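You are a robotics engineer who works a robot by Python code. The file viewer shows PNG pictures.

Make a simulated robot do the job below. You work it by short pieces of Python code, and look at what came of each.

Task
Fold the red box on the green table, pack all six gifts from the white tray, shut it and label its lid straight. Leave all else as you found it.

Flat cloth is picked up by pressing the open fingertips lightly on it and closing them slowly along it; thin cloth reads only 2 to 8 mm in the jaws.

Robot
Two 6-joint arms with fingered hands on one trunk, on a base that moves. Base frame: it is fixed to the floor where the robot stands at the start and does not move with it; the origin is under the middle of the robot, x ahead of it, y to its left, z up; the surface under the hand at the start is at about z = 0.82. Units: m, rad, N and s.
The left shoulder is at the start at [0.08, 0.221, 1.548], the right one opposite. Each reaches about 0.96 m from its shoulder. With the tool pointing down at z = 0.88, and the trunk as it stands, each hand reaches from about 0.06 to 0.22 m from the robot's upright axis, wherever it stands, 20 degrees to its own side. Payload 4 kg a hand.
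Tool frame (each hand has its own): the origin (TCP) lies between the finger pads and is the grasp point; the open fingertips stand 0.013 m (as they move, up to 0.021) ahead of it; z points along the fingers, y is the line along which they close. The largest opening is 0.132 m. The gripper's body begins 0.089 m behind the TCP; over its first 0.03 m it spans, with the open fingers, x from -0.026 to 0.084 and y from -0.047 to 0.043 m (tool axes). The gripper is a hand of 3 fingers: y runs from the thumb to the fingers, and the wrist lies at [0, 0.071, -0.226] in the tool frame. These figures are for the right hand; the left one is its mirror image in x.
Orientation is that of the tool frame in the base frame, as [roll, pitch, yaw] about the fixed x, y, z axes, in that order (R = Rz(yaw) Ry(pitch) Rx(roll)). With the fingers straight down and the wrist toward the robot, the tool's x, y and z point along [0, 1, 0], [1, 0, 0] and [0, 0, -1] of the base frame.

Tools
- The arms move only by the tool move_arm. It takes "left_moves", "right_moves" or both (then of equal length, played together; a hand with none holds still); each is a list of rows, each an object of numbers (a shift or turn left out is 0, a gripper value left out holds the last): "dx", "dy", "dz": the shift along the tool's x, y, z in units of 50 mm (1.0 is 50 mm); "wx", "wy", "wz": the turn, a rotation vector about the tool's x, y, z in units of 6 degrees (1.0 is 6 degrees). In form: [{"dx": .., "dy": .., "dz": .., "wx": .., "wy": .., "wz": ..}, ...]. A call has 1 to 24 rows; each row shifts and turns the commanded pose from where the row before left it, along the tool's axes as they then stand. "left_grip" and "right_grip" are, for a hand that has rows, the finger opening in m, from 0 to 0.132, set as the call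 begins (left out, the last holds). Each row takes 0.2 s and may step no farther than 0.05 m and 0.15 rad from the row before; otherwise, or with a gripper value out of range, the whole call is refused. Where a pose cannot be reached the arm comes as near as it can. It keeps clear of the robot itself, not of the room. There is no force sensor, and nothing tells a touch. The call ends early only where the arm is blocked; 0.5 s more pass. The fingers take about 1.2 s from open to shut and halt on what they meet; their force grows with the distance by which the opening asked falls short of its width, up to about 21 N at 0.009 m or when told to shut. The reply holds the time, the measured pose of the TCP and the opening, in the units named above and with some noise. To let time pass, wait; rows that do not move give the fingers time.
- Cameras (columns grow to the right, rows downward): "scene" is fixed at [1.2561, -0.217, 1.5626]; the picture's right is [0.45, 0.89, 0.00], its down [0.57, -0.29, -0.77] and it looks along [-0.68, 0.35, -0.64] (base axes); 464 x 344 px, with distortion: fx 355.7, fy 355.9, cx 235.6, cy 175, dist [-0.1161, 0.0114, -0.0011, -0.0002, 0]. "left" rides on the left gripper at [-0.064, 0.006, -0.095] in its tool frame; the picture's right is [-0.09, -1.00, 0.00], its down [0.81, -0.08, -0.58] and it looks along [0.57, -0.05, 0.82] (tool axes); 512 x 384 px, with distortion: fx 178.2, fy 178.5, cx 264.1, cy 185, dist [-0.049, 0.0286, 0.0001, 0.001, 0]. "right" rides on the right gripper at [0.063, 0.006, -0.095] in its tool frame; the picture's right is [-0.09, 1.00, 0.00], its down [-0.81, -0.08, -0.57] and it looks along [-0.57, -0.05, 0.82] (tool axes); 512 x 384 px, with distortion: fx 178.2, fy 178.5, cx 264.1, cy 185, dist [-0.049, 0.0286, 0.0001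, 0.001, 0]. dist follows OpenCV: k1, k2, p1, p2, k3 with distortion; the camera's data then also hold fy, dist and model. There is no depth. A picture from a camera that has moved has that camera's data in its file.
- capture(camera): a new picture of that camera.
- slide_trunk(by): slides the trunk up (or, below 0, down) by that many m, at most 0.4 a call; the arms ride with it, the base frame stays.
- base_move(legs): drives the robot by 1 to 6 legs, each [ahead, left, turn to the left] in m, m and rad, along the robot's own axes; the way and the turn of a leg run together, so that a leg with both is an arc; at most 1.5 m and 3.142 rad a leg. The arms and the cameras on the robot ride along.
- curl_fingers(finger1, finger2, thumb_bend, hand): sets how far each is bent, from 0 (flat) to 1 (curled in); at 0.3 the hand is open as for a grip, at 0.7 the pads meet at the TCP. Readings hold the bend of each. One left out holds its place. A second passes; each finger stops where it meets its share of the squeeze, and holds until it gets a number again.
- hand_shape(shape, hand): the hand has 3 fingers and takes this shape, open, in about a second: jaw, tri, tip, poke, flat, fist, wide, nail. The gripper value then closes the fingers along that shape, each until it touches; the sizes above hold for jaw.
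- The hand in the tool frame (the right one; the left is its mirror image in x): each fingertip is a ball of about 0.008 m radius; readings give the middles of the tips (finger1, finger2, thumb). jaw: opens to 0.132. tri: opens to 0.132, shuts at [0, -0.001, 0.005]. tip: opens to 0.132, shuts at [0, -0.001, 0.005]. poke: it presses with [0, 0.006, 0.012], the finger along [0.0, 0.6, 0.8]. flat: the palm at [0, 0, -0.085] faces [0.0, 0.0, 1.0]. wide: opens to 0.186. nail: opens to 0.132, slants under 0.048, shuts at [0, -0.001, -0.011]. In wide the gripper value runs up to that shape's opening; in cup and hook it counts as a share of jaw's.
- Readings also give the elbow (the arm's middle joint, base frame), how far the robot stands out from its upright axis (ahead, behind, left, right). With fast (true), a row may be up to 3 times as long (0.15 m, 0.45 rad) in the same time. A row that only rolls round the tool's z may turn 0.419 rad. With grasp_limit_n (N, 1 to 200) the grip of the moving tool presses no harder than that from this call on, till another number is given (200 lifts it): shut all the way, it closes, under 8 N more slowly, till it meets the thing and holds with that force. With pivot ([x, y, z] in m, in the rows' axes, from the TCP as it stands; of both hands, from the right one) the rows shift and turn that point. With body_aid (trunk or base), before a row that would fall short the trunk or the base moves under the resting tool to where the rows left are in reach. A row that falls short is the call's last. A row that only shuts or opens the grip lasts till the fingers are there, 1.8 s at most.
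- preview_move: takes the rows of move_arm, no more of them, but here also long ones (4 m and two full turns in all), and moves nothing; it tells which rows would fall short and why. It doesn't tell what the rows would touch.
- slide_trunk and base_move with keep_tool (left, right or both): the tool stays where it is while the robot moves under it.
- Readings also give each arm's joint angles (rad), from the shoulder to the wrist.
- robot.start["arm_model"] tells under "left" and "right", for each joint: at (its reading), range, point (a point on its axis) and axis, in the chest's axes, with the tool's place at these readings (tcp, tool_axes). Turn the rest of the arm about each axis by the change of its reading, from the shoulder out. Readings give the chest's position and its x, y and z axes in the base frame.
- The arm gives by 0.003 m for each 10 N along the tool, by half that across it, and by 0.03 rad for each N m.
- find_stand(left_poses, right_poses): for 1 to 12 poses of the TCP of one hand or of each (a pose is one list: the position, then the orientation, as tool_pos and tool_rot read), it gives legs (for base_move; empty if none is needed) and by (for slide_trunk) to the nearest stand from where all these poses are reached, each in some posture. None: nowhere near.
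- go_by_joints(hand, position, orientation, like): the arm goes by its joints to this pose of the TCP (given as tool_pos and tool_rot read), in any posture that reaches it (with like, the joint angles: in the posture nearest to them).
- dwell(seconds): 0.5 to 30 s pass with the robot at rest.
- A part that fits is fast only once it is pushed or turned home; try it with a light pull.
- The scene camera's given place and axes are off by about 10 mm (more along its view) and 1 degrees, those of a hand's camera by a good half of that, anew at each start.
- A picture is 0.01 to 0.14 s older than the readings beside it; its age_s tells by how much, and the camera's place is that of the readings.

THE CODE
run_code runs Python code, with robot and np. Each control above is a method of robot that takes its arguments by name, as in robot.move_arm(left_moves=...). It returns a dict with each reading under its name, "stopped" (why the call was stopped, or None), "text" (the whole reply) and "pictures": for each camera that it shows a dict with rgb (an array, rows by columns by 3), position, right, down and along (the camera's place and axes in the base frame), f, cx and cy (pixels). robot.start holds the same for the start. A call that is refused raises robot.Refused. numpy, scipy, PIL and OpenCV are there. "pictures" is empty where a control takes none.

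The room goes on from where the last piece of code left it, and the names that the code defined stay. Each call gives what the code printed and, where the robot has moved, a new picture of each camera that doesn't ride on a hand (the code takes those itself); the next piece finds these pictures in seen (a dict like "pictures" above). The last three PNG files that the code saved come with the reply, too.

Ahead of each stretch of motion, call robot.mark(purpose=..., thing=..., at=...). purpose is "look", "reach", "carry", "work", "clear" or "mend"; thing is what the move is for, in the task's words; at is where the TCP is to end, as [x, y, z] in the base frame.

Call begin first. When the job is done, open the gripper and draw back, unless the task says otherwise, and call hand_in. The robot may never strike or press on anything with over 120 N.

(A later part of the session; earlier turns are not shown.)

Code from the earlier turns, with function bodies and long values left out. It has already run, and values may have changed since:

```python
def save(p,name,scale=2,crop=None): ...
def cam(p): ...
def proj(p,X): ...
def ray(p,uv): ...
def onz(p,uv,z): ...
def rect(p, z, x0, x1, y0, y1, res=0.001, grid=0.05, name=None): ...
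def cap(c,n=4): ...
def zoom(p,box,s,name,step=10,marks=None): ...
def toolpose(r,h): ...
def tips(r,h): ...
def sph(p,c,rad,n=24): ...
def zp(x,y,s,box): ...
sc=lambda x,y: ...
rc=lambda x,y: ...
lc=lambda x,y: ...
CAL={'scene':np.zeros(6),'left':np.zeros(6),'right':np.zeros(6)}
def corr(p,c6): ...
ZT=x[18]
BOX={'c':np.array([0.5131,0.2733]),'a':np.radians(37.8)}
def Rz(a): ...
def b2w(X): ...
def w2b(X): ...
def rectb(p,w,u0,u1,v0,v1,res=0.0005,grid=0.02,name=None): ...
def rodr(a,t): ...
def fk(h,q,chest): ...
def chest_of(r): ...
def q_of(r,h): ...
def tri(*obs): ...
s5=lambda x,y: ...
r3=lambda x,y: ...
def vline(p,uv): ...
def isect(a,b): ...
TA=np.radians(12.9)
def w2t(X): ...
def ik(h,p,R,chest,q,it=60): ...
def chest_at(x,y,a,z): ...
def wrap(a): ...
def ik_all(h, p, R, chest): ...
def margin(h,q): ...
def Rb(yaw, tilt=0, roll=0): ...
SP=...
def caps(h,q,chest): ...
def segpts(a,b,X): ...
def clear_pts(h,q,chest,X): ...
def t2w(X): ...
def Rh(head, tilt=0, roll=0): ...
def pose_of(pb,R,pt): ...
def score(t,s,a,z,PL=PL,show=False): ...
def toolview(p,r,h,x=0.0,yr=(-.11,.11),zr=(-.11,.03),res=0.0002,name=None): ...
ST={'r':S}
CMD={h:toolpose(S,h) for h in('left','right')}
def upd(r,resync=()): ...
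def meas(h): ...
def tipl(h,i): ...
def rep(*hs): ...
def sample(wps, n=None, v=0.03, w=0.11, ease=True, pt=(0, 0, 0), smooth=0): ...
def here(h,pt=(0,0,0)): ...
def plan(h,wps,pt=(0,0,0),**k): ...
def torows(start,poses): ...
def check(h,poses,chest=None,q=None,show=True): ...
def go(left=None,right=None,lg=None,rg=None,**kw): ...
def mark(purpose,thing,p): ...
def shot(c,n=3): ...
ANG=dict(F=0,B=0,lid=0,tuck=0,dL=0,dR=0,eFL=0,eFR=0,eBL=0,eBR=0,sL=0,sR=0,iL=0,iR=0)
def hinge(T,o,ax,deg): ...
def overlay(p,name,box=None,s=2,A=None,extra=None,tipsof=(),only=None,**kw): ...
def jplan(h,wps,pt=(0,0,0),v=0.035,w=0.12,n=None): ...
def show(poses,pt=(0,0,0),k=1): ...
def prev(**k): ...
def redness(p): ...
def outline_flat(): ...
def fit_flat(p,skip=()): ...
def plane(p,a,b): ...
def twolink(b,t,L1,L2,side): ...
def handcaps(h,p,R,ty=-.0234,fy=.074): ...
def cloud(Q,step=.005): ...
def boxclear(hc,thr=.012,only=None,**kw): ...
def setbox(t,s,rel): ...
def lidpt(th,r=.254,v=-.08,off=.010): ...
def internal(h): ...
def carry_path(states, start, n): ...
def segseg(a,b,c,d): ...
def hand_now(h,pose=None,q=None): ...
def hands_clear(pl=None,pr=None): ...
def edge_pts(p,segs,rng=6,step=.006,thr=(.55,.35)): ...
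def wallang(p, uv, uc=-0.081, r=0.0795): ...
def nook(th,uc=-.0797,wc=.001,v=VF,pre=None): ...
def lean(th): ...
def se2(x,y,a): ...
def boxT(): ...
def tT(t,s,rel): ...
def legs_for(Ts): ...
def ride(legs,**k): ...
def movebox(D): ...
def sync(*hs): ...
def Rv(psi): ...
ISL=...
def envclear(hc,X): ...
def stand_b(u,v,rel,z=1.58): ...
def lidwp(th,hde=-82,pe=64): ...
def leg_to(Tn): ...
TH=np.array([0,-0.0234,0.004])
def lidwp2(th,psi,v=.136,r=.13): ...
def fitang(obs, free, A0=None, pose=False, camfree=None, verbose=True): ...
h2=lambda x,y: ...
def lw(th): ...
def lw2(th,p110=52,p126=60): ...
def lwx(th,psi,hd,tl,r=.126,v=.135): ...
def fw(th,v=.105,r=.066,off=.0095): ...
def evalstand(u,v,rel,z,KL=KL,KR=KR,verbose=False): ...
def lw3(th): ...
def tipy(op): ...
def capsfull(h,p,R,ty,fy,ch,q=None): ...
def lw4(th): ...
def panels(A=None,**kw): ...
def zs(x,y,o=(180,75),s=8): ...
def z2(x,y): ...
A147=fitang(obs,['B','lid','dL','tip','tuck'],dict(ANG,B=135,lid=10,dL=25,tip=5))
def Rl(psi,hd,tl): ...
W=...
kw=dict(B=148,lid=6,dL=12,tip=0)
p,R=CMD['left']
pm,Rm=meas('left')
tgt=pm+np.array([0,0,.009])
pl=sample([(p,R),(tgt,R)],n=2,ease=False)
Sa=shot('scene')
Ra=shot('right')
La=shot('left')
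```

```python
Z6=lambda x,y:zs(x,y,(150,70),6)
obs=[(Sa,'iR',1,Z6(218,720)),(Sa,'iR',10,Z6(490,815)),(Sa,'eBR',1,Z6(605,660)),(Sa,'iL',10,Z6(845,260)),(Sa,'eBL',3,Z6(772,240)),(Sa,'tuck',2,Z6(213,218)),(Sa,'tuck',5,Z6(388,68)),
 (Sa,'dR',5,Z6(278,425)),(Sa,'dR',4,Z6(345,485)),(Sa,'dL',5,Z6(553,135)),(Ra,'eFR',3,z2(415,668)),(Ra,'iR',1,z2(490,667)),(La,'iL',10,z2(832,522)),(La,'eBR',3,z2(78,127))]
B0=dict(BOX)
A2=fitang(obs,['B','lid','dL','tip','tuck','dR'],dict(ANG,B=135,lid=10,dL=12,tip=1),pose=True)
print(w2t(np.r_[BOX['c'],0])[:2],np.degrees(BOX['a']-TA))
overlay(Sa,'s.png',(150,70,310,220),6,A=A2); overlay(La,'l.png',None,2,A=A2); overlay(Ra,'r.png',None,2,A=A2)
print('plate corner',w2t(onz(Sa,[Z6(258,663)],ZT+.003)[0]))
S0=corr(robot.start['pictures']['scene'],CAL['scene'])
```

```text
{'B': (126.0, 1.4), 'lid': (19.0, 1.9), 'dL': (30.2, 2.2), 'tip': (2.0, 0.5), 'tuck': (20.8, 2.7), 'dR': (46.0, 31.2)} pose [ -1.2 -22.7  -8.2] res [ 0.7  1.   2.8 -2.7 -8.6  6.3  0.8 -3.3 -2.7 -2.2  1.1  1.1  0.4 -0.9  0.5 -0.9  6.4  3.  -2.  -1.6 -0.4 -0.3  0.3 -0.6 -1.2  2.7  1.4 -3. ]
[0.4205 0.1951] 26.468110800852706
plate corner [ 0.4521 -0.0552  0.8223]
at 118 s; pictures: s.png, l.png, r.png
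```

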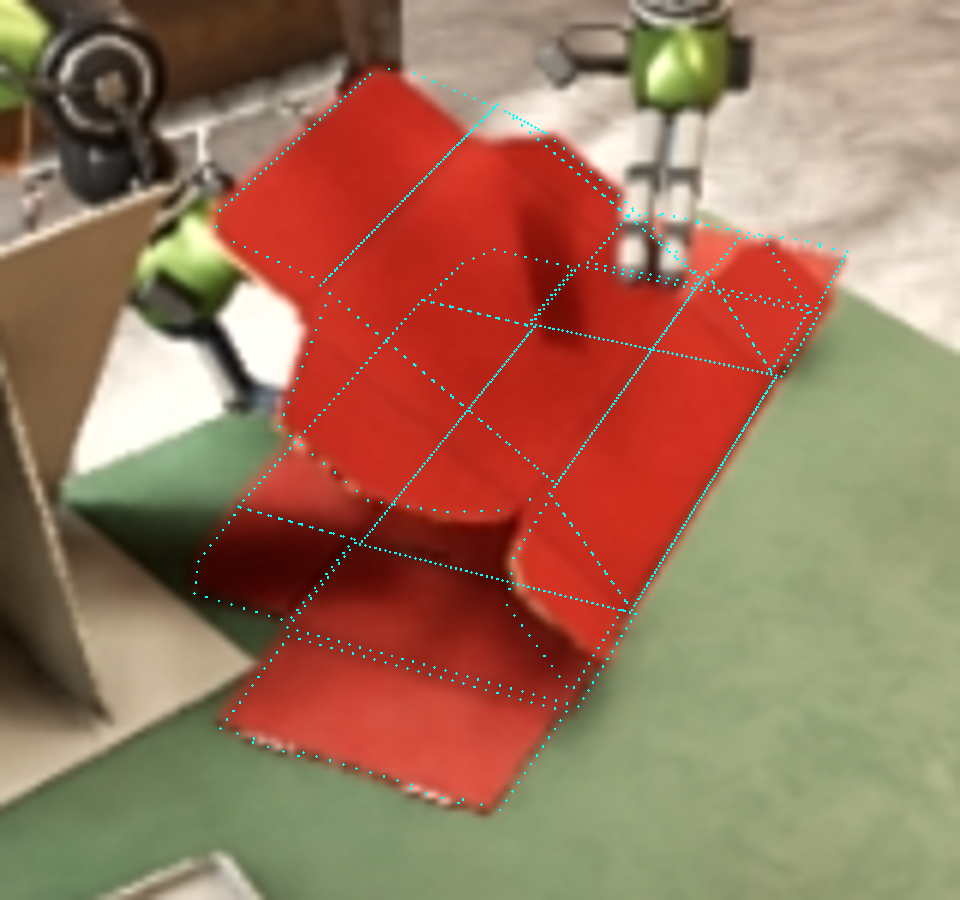

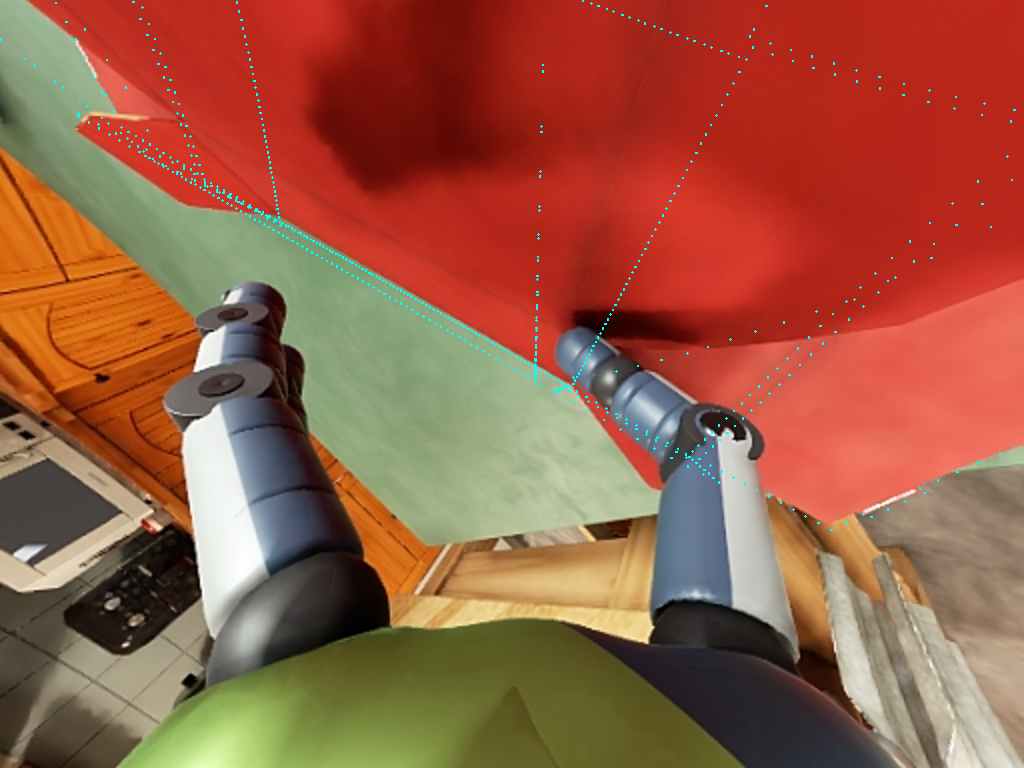

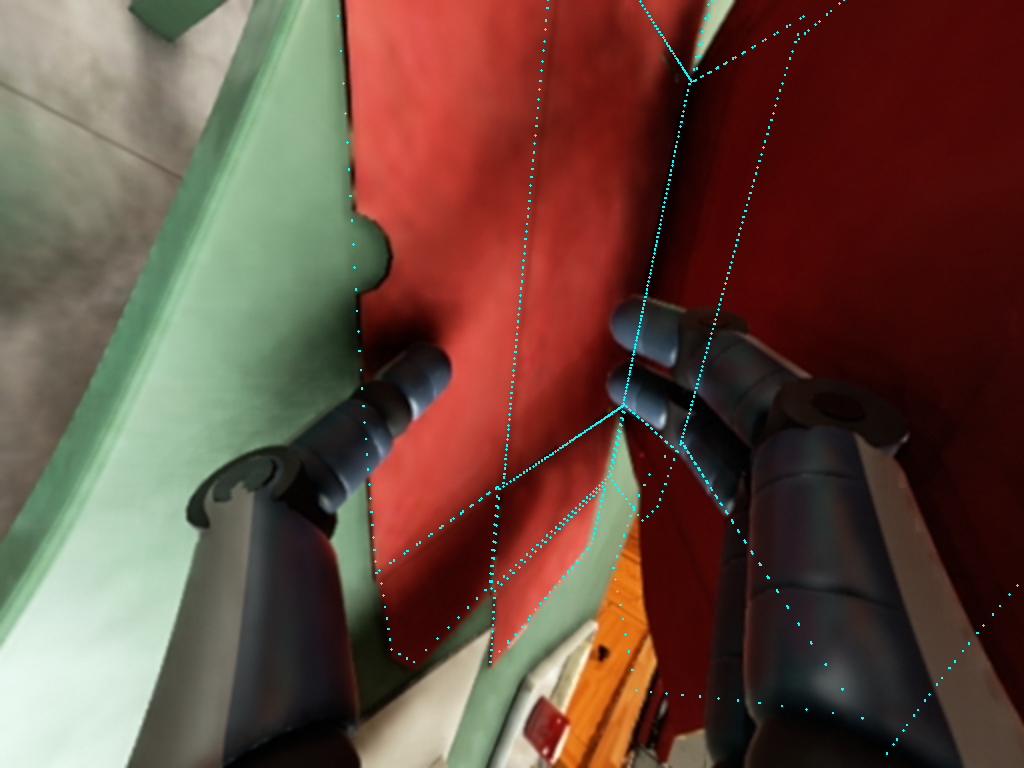

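```python
obs+=[(Sa,'B',1,Z6(520,520)),(Sa,'B',2,Z6(683,297)),(Sa,'lid',1,Z6(303,310)),(Sa,'lid',2,Z6(480,145)),(La,'B',1,z2(182,121)),(La,'eBR',2,z2(150,205)),(Sa,'eBR',3,Z6(522,597)),(La,'dL',4,z2(900,322))]
A2=fitang(obs,['B','lid','dL','tip','tuck','dR','eBR','eBL'],dict(ANG,B=135,lid=15,dL=12,tip=1,tuck=-15),pose=True)
print(w2t(np.r_[BOX['c'],0])[:2],np.degrees(BOX['a']-TA))
overlay(Sa,'s.png',(150,70,310,220),6,A=A2); overlay(La,'l.png',None,2,A=A2); overlay(Ra,'r.png',None,2,A=A2)
```

```text
{'B': (145.8, 0.9), 'lid': (1.3, 1.4), 'dL': (8.5, 1.3), 'tip': (-0.3, 0.5), 'tuck': (-2.3, 2.7), 'dR': (1.7, 1.9), 'eBR': (-24.9, 1.0), 'eBL': (-22.7, 3.3)} pose [ 0.   1.2 -0.7] res [-0.3  1.1  0.9  0.5  0.2  0.1  1.7  0.5 -0.8 -0.9 -0.8  0.3 -0.4 -1.2 -1.2 -0.6  5.1  4.  -0.3 -1.3 -0.7 -0.5 -0.  -0.1 -2.9  1.8 -3.2  0.2 -0.4  0.2 -0.3
  1.2 -1.9  1.3 -0.8 -3.1 -0.3 -1.3  8.6 -0.7 -0.8 -2.7  0.4 -0.2]
[0.42   0.1962] 25.752755562355862
at 118 s; pictures: s.png, l.png, r.png
```

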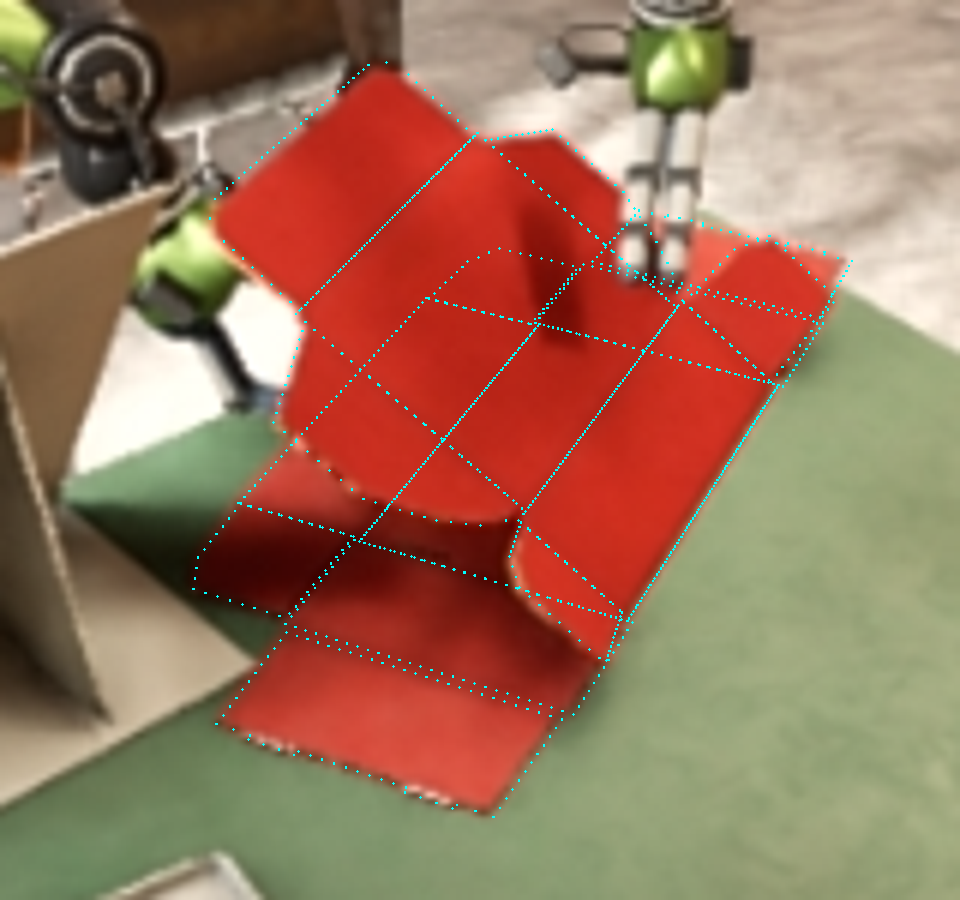

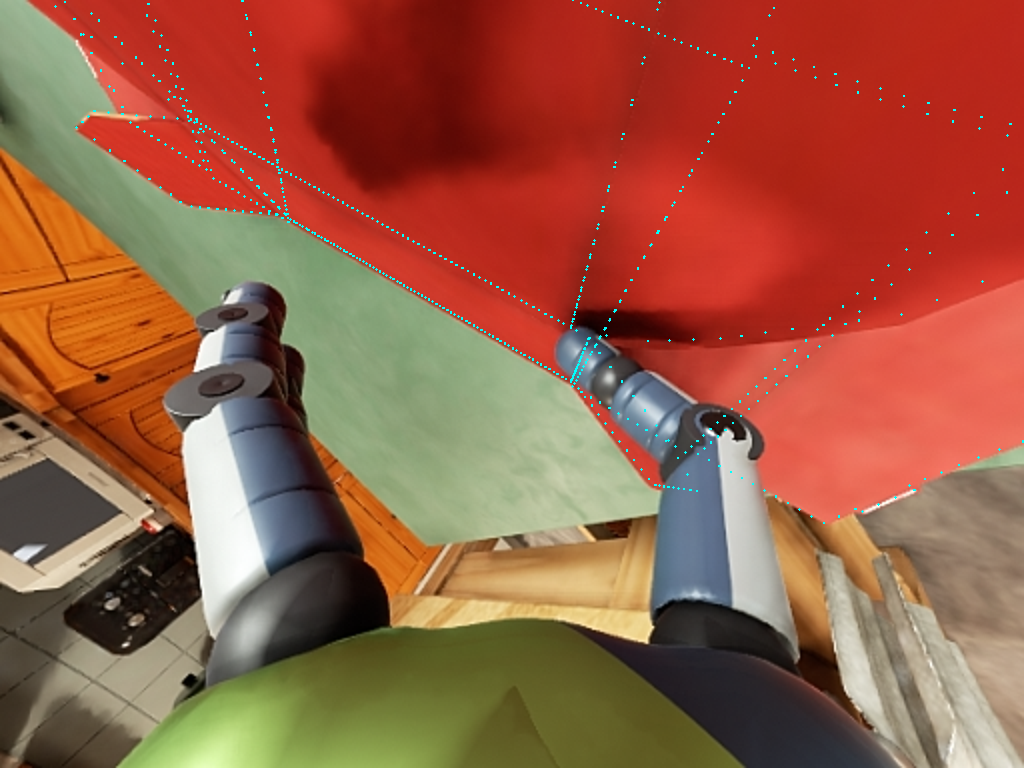

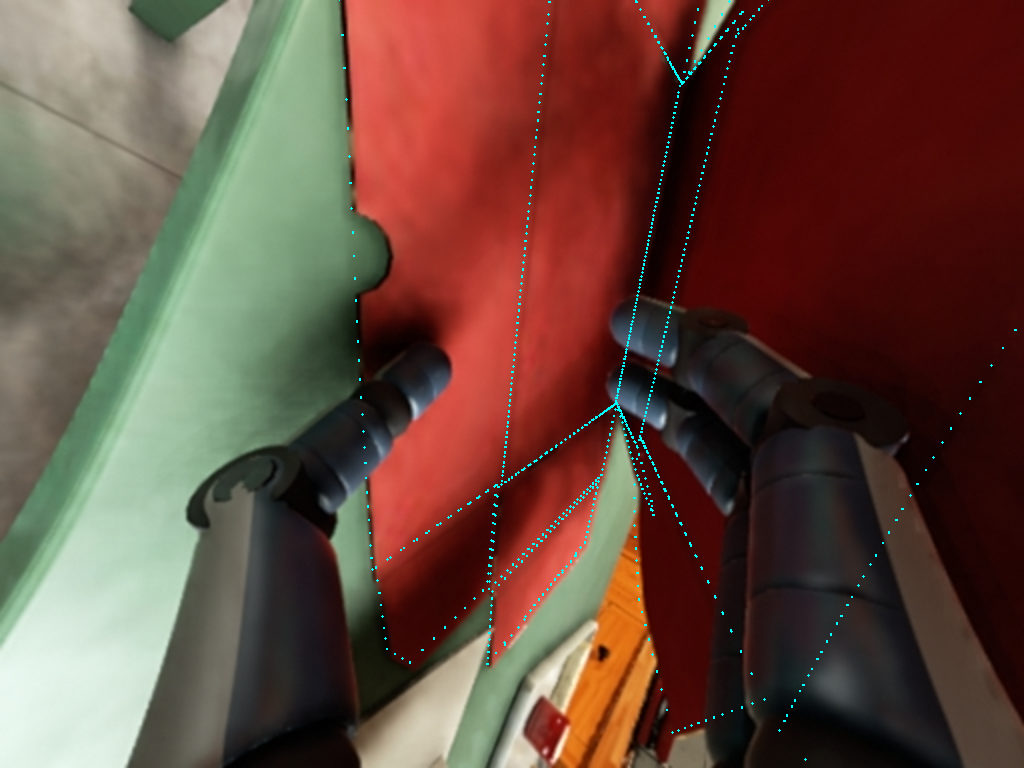

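```python
print(w2b(here('left',TH)[0])*1000, w2b(tips(ST['r'],'left'))*1000)
W=[((.006,.128,.074),Rl(12,-82,36)),((-.004,.134,.088),Rl(24,-90,52)),((-.014,.143,.104),Rl(34,-97,68)),lw4(129),lw4(117),lw4(106),lw4(95),lw4(84)]
pl=plan('left',W,pt=TH,w=.1,v=.025,smooth=1); show(pl,TH)
q=check('left',pl); prev(left=pl); hands_clear(pl=pl)
for p,R in pl:
    x=w2b(p+R@TH); th=np.degrees(np.arctan2(x[2],x[0]-.081)+np.arcsin(.009/np.hypot(x[2],x[0]-.081)))
    print(round(th),boxclear(handcaps('left',p,R,-.0204,.09),B=min(th-3,146),lid=2,dL=9,eBL=-15))
```

```text
[  7.1986 126.6687  63.5146] [[ 17.1219  27.3758 118.2158]
 [ 39.2462  32.0037 119.0564]
 [  8.3848 122.7138  66.8109]]
[[7, 127, 65], [7, 127, 68], [6, 128, 71], [5, 129, 75], [3, 130, 78], [0, 131, 82], [-2, 133, 85], [-5, 135, 89], [-7, 137, 93], [-10, 140, 98], [-12, 142, 103], [-9, 144, 108], [-2, 146, 115], [10, 148, 123], [30, 148, 132], [52, 148, 139], [75, 148, 142], [94, 148, 142], [107, 148, 141]]
left 19 rows: ik err 0.0000 margin 0.32 max step 0.17 stand clear 0.291 (row 0) min|q6| 1.03 end q [ 0.38  0.31  0.93  0.88 -1.16 -2.6 ]
every row is in reach
left 
hands clear (0.107, 6, 'f1b', 'f0a')
144 [('th2', 'B', 10), ('th2', 'eBL', 12), ('th2', 'lid', 3), ('th2', 'dL', -2)]
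143 [('th2', 'lid', 4), ('th1', 'dL', 12), ('th2', 'dL', -2)]
141 [('th2', 'lid', 4), ('th1', 'dL', 10), ('th2', 'dL', -2), ('cam', 'dL', 6)]
140 [('th2', 'lid', 5), ('th1', 'dL', 8), ('th2', 'dL', -2), ('cam', 'dL', 1)]
140 [('th2', 'lid', 6), ('th1', 'dL', 7), ('th2', 'dL', -2), ('cam', 'dL', 1)]
139 [('th2', 'lid', 8), ('th1', 'dL', 7), ('th2', 'dL', -2), ('cam', 'dL', 4)]
139 [('th2', 'lid', 9), ('th1', 'dL', 7), ('th2', 'dL', -2), ('cam', 'dL', 6)]
138 [('th2', 'lid', 11), ('th1', 'dL', 8), ('th2', 'dL', -1)]
137 [('f1b', 'lid', 12), ('th1', 'dL', 9), ('th2', 'dL', -1)]
137 [('f1b', 'lid', 6), ('f1b', 'tuck', 8), ('th1', 'dL', 10), ('th2', 'dL', -1), ('f1a', 'dL', 11), ('f1b', 'dL', 7)]
136 [('f1b', 'lid', -1), ('f1b', 'tuck', -1), ('th1', 'dL', 12), ('th2', 'dL', -1), ('f1a', 'dL', 9), ('f1b', 'dL', 2)]
134 [('f1b', 'lid', -2), ('f1b', 'tuck', -7), ('th2', 'dL', -1), ('f1a', 'dL', 10), ('f1b', 'dL', 4)]
130 [('f0b', 'lid', 9), ('f1b', 'lid', 8), ('f0b', 'tuck', 7), ('f1b', 'tuck', 7), ('th2', 'dL', -1), ('f1a', 'dL', 9), ('f1b', 'dL', 10)]
124 [('f0b', 'lid', 8), ('f0b', 'tuck', 7), ('th2', 'dL', -1), ('f1a', 'dL', 6), ('f1b', 'dL', 10)]
115 [('th2', 'dL', -1), ('f0a', 'dL', 9), ('f0b', 'dL', 11), ('f1a', 'dL', 7)]
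105 [('th2', 'dL', -1), ('f0a', 'dL', 6), ('f0b', 'dL', 11)]
96 [('th2', 'dL', -2), ('f0a', 'dL', 9)]
89 [('th2', 'dL', -2)]
83 [('th2', 'dL', -2)]
at 118 s; pictures: scene
```

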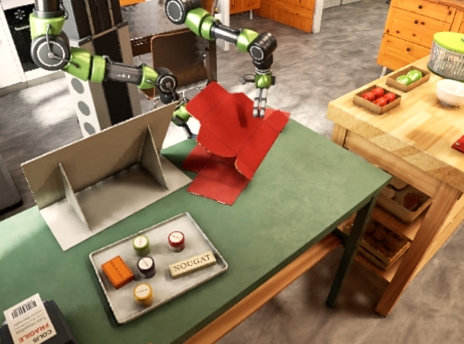

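```python
W=[((.005,.129,.075),Rl(3,-80,40)),((-.004,.135,.088),Rl(10,-86,58)),((-.014,.143,.103),Rl(22,-95,76)),lw4(129),lw4(117),lw4(106),lw4(95),lw4(84)]
pl=plan('left',W,pt=TH,w=.11,v=.025,smooth=1)
q=check('left',pl); prev(left=pl); hands_clear(pl=pl)
for p,R in pl:
    x=w2b(p+R@TH); th=np.degrees(np.arctan2(x[2],x[0]-.081)+np.arcsin(.009/np.hypot(x[2],x[0]-.081)))
    print(round(th),[c for c in boxclear(handcaps('left',p,R,-.0204,.09),B=min(th-3,146),lid=2,dL=9,eBL=-15) if c[0]!='th2'],envclear(hand_now('left',(p,R)),ISL)[0])
```

```text
left 19 rows: ik err 0.0000 margin 0.32 max step 0.14 stand clear 0.296 (row 0) min|q6| 1.16 end q [ 0.38  0.31  0.93  0.88 -1.16 -2.6 ]
every row is in reach
left 
hands clear (0.123, 0, 'f1b', 'f0b')
144 [] 0.219
142 [('th1', 'dL', 12)] 0.216
141 [('th1', 'dL', 9)] 0.213
140 [('th1', 'dL', 7)] 0.211
139 [('th1', 'dL', 6), ('cam', 'dL', 12)] 0.211
139 [('th1', 'dL', 6), ('cam', 'dL', 11)] 0.21
138 [('th1', 'dL', 6)] 0.21
138 [('th1', 'dL', 7)] 0.208
137 [('th1', 'dL', 8)] 0.206
137 [('th1', 'dL', 10)] 0.203
135 [('th1', 'dL', 11)] 0.2
133 [('f1b', 'lid', 10), ('f1b', 'tuck', 9)] 0.2
129 [('f1b', 'lid', 10), ('f1b', 'tuck', 9), ('f1a', 'dL', 11)] 0.197
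123 [('f0b', 'lid', 8), ('f0b', 'tuck', 7), ('f1a', 'dL', 6), ('f1b', 'dL', 10)] 0.186
115 [('f0a', 'dL', 9), ('f0b', 'dL', 11), ('f1a', 'dL', 8)] 0.172
105 [('f0a', 'dL', 6), ('f0b', 'dL', 11)] 0.155
96 [('f0a', 'dL', 9)] 0.137
88 [] 0.123
83 [] 0.112
at 118 s; pictures: scene
```

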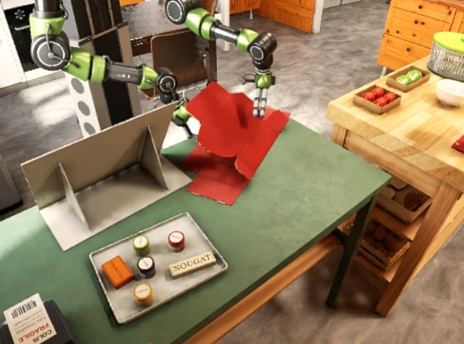

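```python
mark('work','back wall of the red box',pl[-1][0])
r=go(left=pl); rep()
Sa=shot('scene'); Ra=shot('right'); La=shot('left')
kw=dict(B=81,lid=1,dL=9,eBL=-8,eBR=-8)
overlay(Sa,'s.png',(170,40,330,220),5,**kw);  overlay(La,'l.png',None,2,tipsof=['left'],**kw); overlay(Ra,'r.png',None,2,**kw)
```

```text
left tcp(box) [ 91.6 147.2 157.3] err [-0.7  0.6 -2.2] [-0.2  0.5  0.1] open 0.0954 bend [0.14, 0.14, 0.64] q [ 0.38  0.3   0.95  0.88 -1.16 -2.59]
    tips(box) [[28.0, 133.1, 219.7], [45.6, 129.2, 233.4], [102.9, 146.4, 141.5]] local [[-11.6, 89.4, -3.0], [11.0, 90.0, -2.3], [-0.3, -18.8, 4.8]]
right tcp(box) [-129.5  -30.6   42.7] err [-2.1  1.1  7.7] [ 0.1  0.3 -0. ] open 0.0503 bend [0.55, 0.55, 0.54] q [-0.87 -0.33  1.52 -0.13 -0.99  0.56]
    tips(box) [[-111.0, -11.3, 66.6], [-102.8, -33.7, 66.5], [-145.6, -35.4, 13.0]] local [[12.4, 33.3, 5.0], [-11.4, 33.6, 5.4], [0.6, -33.9, 4.0]]
t 122.6 chest [0.0003, -0.0247, 1.5796] base [0.0001, -0.0258, 0.628]
at 123 s; pictures: scene, s.png, l.png, r.png
```

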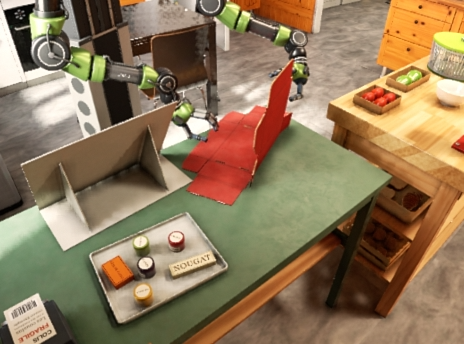

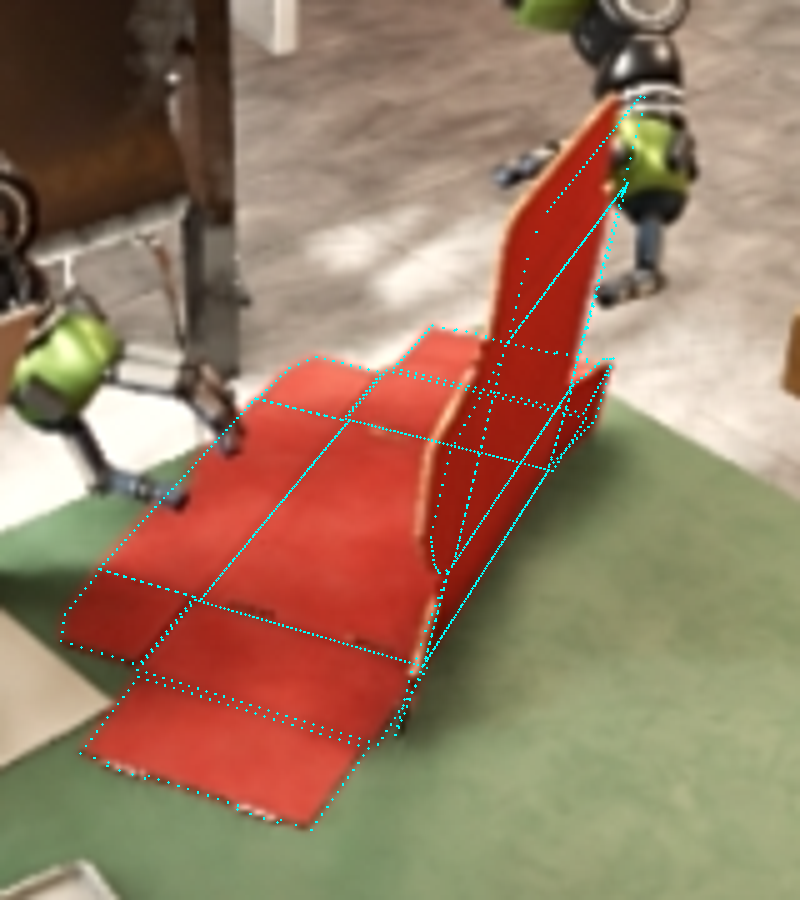

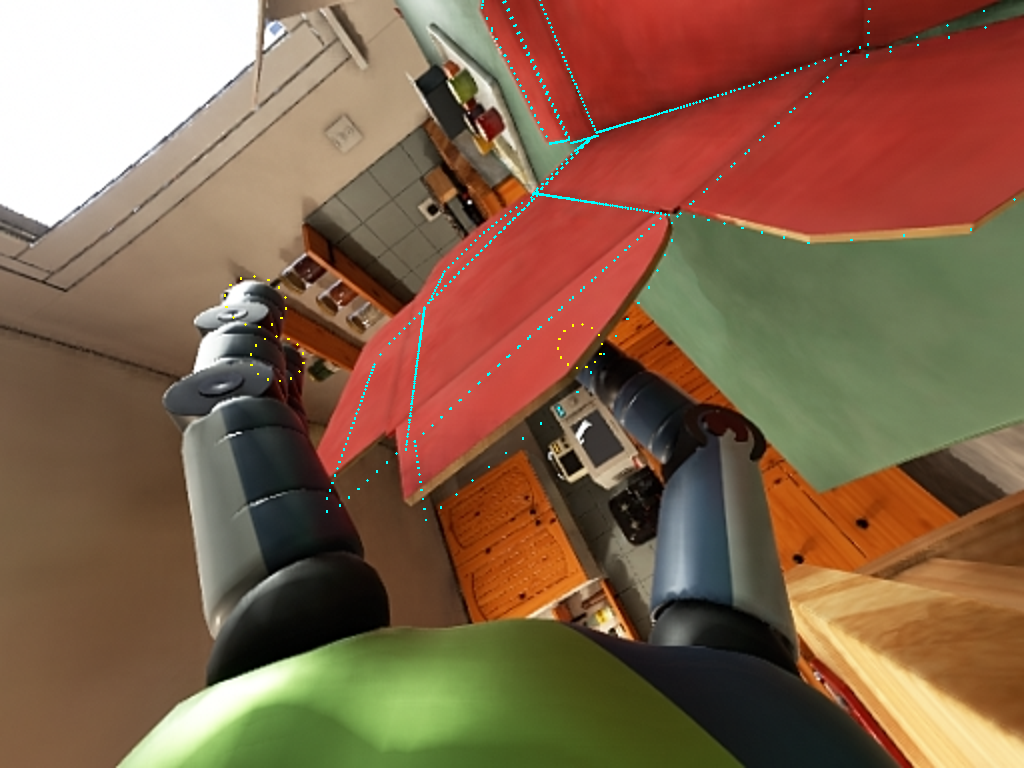

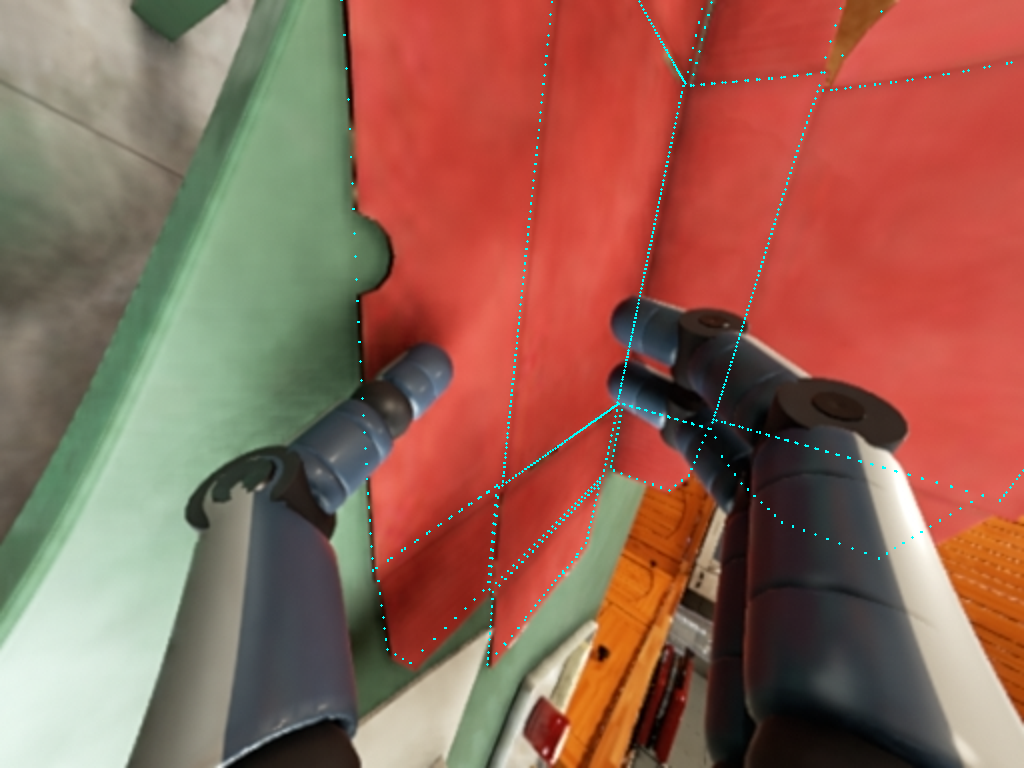

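```python
ANG.update(B=82,lid=4,dL=9,eBL=-8,eBR=-8)
def earpt(wall,side,e,rho=.055,h=.038,off=.0095,th=None):
    # centre of a fingertip on the outer face of an ear bent by e degrees
    s=1 if wall=='B' else -1; k=1 if side=='L' else -1; a=np.radians(ANG[wall] if th is None else th); e=np.radians(e)
    up=np.array([s*np.cos(a),0,np.sin(a)]); out=np.array([s*np.sin(a),0,-np.cos(a)]); side_=np.array([0,k,0.])
    return np.array([s*.081,k*.122,.001])+h*up+rho*(np.cos(e)*side_-np.sin(e)*out)+off*(np.cos(e)*out+np.sin(e)*side_)
Re=Rl(38,-98,76); TH2=np.array([0,-.0195,.0045])
W=[((.112,.162,.112),Re),((.114,.176,.065),Re),(earpt('B','L',-14),Re)]+[(earpt('B','L',e),Re) for e in(5,30,55,80,105,130,152)]
pl=plan('left',W,pt=TH2,v=.022,smooth=0); show(pl,TH2)
q=check('left',pl); prev(left=pl); hands_clear(pl=pl)
for p,R in pl:
    x=w2b(p+R@TH2); e=np.degrees(np.arctan2(.086-x[0],x[1]-.122))%360; e=(e if e<300 else e-360)+10
    print(round(e),[c for c in boxclear(handcaps('left',p,R,-.0195,.09),eBL=max(e,-8) if x[2]<.05 else -8)])
```

```text
[[106, 150, 136], [110, 158, 120], [112, 165, 102], [113, 171, 82], [114, 176, 63], [110, 174, 43], [97, 176, 37], [77, 176, 40], [58, 169, 43], [44, 156, 45], [34, 138, 46], [31, 118, 46], [37, 99, 46], [46, 85, 44], [52, 78, 43]]
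left 15 rows: ik err 0.0433 margin 0.00 max step 0.39 stand clear 0.378 (row 14) min|q6| 0.85 end q [ 0.25  0.27  0.65  1.07 -0.85 -2.84]
left hand would fall short: row 5, 6 (row 5: joint 6 at its end (1 is at the shoulder); short by 0.019 m and 0.0 rad; another posture of the arm reaches the last pose; with body_aid the robot looks for a place from which the rows are in reach)
left 
hands clear (0.101, 14, 'f1b', 'f0b')
-26 [('th2', 'dL', 7), ('f0a', 'dL', 9)]
-24 [('f0a', 'dL', 8)]
-22 [('f0a', 'dL', 8), ('f0b', 'dL', 11)]
-19 [('th2', 'eBL', 8), ('f0a', 'dL', 9), ('f0b', 'dL', 10)]
-17 [('th2', 'eBL', 7), ('f0b', 'dL', 12)]
-15 [('th2', 'eBL', 6)]
-1 [('th2', 'eBL', 1)]
20 [('th2', 'eBL', 0)]
41 [('th2', 'eBL', 0)]
61 [('th2', 'eBL', 0)]
83 [('th2', 'eBL', 1)]
104 [('th2', 'eBL', 1)]
125 [('th2', 'eBL', 1)]
143 [('th2', 'eBL', 1)]
153 [('th1', 'B', 6), ('th2', 'B', 9), ('th1', 'eBL', 5), ('th2', 'eBL', 1)]
at 123 s; pictures: scene
```

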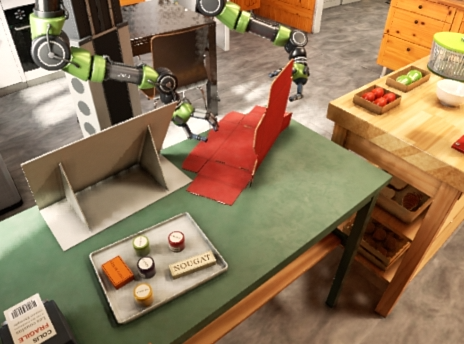

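```python
ch=chest_of(ST['r'])
def pcloud(names=None,step=.008,**kw): return np.vstack([b2w(cloud(Q,step)) for n,Q in panels(**kw).items() if names is None or n in names])
XL=pcloud(('B','lid','dL','tuck'),.006)
keys=[((.113,.17,.085),-8),(earpt('B','L',-14),-8),(earpt('B','L',45),45),(earpt('B','L',100),100),(earpt('B','L',152),152)]
XE={e:pcloud(('eBL',),.005,eBL=e) for _,e in keys}
res=[]
for psi in(20,28,36,44,52):
  for hd in(-70,-82,-94,-106):
    for tl in(40,50,60,70):
        R=Rl(psi,hd,tl); m=9;c=9;qs=[]
        for pb,e in keys:
            p,_=pose_of(pb,R,TH2); sol=ik_all('left',p,R,ch)
            if not sol: m=-1;break
            q=sol[1]; m=min(m,margin('left',q),abs(q[4]),q[2]-.1); qs.append(q)
            hc=handcaps('left',p,R,-.0195,.09); c=min(c,envclear(hc,XL)[0],envclear({k:v for k,v in hc.items() if k!='th2'},XE[e])[0]+.004)
        if m>.1: res.append((round(c*1000),round(float(m),2),psi,hd,tl,np.round(qs[1],2).tolist()))
for x in sorted(res,reverse=True)[:14]: print(x)
zoom(Sa,(10,90,210,260),5,'s.png'); zoom(S0,(10,90,210,260),5,'s0.png')
```

```text
(17, 0.41, 44, -94, 50, [0.3, 0.12, 0.95, 0.78, -0.5, -2.55])
(16, 0.32, 44, -82, 50, [0.31, 0.11, 0.9, 0.94, -0.44, -2.51])
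(15, 0.4, 44, -106, 50, [0.28, 0.14, 0.98, 0.64, -0.54, -2.6])
(14, 0.41, 44, -106, 40, [0.18, 0.05, 1.11, 0.24, -0.41, -2.16])
(14, 0.38, 44, -94, 40, [0.2, 0.04, 1.09, 0.28, -0.38, -2.01])
(14, 0.18, 52, -94, 40, [0.21, 0.02, 1.03, 0.7, -0.19, -2.43])
(14, 0.14, 52, -82, 40, [0.21, 0.02, 0.98, 0.9, -0.16, -2.42])
(13, 0.22, 52, -106, 40, [0.19, 0.02, 1.07, 0.54, -0.22, -2.46])
(12, 0.12, 44, -106, 60, [0.34, 0.28, 0.75, 0.88, -0.68, -2.89])
(10, 0.57, 36, -94, 40, [0.19, 0.08, 1.11, 0.15, -0.57, -1.88])
(9, 0.22, 44, -70, 50, [0.3, 0.09, 0.86, 1.12, -0.39, -2.49])
(8, 0.6, 36, -106, 40, [0.17, 0.1, 1.11, 0.13, -0.6, -2.06])
(8, 0.52, 36, -82, 50, [0.29, 0.13, 0.96, 0.61, -0.57, -2.17])
(7, 0.6, 36, -94, 50, [0.28, 0.16, 0.96, 0.54, -0.63, -2.29])
at 123 s; pictures: s.png, s0.png
```

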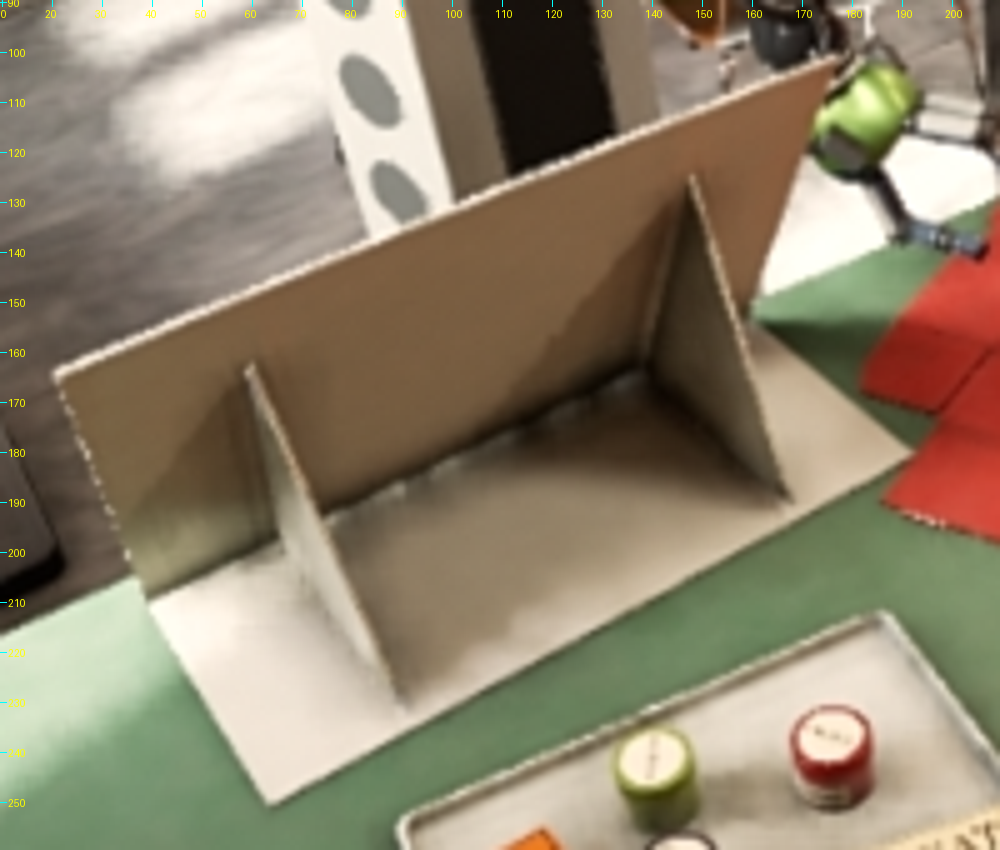

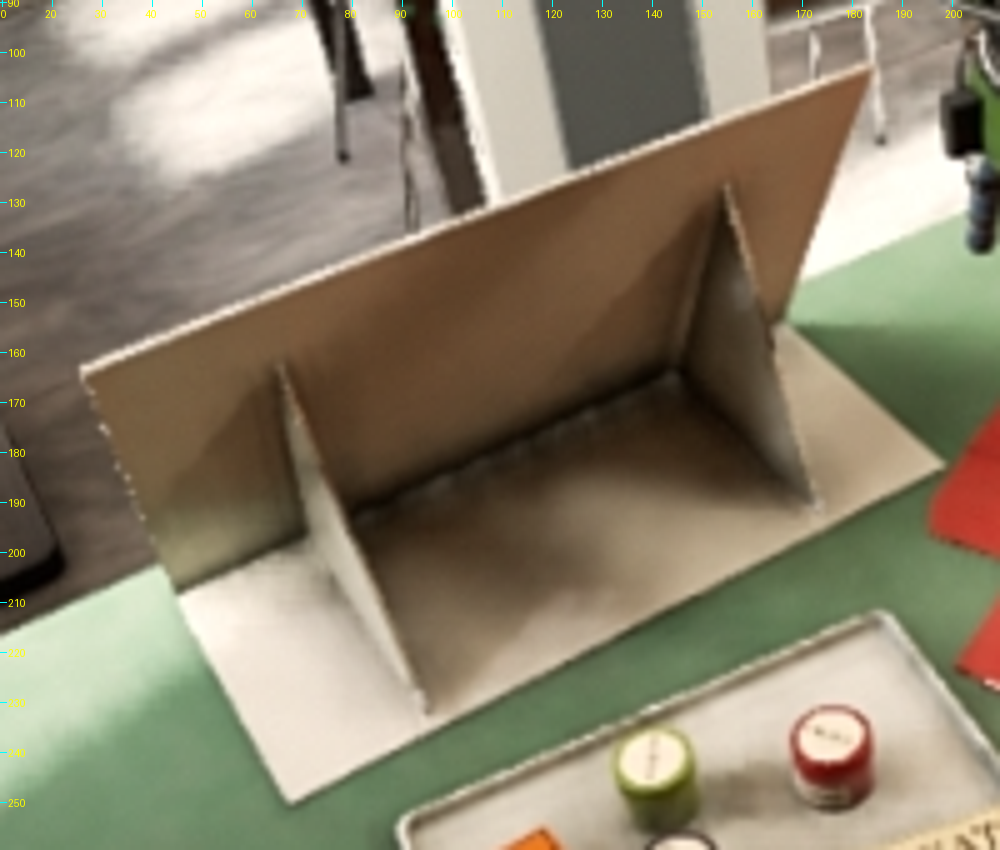

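```python
Z5=lambda x,y:zs(x,y,(10,90),5)
Pn=onz(Sa,[Z5(915,455),Z5(272,805),Z5(147,602)],ZT+.003)[:,:2]; Po=onz(S0,[Z5(945,465),Z5(292,804),Z5(180,597)],ZT+.003)[:,:2]
H_=(Po-Po.mean(0)).T@(Pn-Pn.mean(0)); a=np.arctan2(H_[0,1]-H_[1,0],H_[0,0]+H_[1,1])
print('stand moved',np.round((Pn-Po)*1000),'turn',np.degrees(a))
if 'SP0' not in globals(): SP0=SP.copy()
SP=(SP0-np.r_[Po.mean(0),0])@Rz(a).T+np.r_[Pn.mean(0),0]
Re=Rl(44,-94,51)
W=[((.111,.156,.125),Rl(42,-97,70)),((.114,.170,.085),Rl(44,-95,58)),((.113,.176,.05),Re),(earpt('B','L',-12),Re)]+[(earpt('B','L',e),Re) for e in(5,30,55,80,105,130,152)]
pl=plan('left',W,pt=TH2,v=.022,smooth=0); show(pl,TH2)
q=check('left',pl); prev(left=pl); hands_clear(pl=pl)
for p,R in pl:
    x=w2b(p+R@TH2); e=np.degrees(np.arctan2(.086-x[0],x[1]-.122))%360; e=(e if e<300 else e-360)+10
    print(round(e),[c for c in boxclear(handcaps('left',p,R,-.0195,.09),eBL=max(e,-8) if x[2]<.05 else -8)])
```

```text
stand moved [[-17. -13.]
 [ -4. -10.]
 [ -5. -19.]] turn 1.8180595551988983
[[106, 149, 138], [110, 154, 129], [112, 161, 112], [113, 167, 92], [114, 172, 72], [113, 176, 51], [103, 175, 36], [82, 176, 39], [62, 171, 42], [46, 159, 44], [34, 141, 46], [32, 120, 46], [37, 100, 46], [46, 85, 44], [52, 78, 43]]
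left 15 rows: ik err 0.0000 margin 0.39 max step 0.13 stand clear 0.332 (row 14) min|q6| 0.42 end q [ 0.04 -0.08  1.21  0.48 -0.42 -2.08]
every row is in reach
left 
hands clear (0.075, 12, 'f1b', 'f0b')
-27 [('th2', 'dL', 7), ('f0a', 'dL', 11)]
-26 [('th2', 'dL', 12)]
-24 []
-21 []
-19 [('th2', 'eBL', 6)]
-17 [('th2', 'eBL', 4)]
-8 [('th2', 'eBL', -4)]
14 [('th2', 'eBL', 0)]
36 [('th2', 'eBL', 0)]
58 [('th2', 'eBL', 0)]
80 [('th2', 'eBL', 1)]
102 [('th2', 'eBL', 1)]
124 [('th2', 'eBL', 1)]
143 [('th2', 'eBL', 1)]
153 [('th2', 'eBL', 1)]
at 123 s; pictures: scene
```

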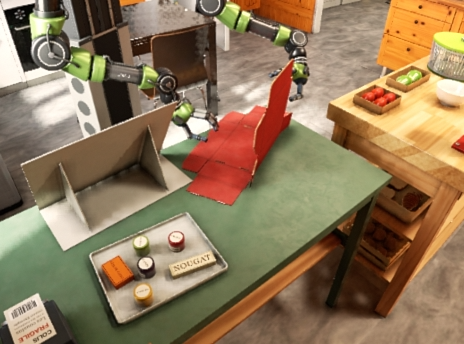

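```python
mark('reach','back left ear of the red box',pl[6][0])
r=go(left=pl[:3]); rep('left')
Sa=shot('scene'); Ra=shot('right'); La=shot('left')
overlay(Sa,'s.png',(170,40,330,220),5);  overlay(La,'l.png',None,2,tipsof=['left']); overlay(Ra,'r.png',None,2)
```

```text
left tcp(box) [ 99.  156.5 122.9] err [ 0.6 -0.4 -2.8] [ 0.1 -0.  -0. ] open 0.0954 bend [0.14, 0.14, 0.64] q [ 0.37  0.18  1.06  0.84 -0.92 -2.6 ]
    tips(box) [[31.6, 124.3, 173.5], [47.8, 120.9, 188.8], [112.0, 159.8, 108.9]] local [[-11.6, 89.4, -3.0], [11.0, 90.0, -2.3], [-0.3, -18.8, 4.8]]
t 124.0 chest [-0.0001, -0.0251, 1.5796] base [0.0002, -0.0257, 0.628]
at 124 s; pictures: scene, s.png, l.png, r.png
```

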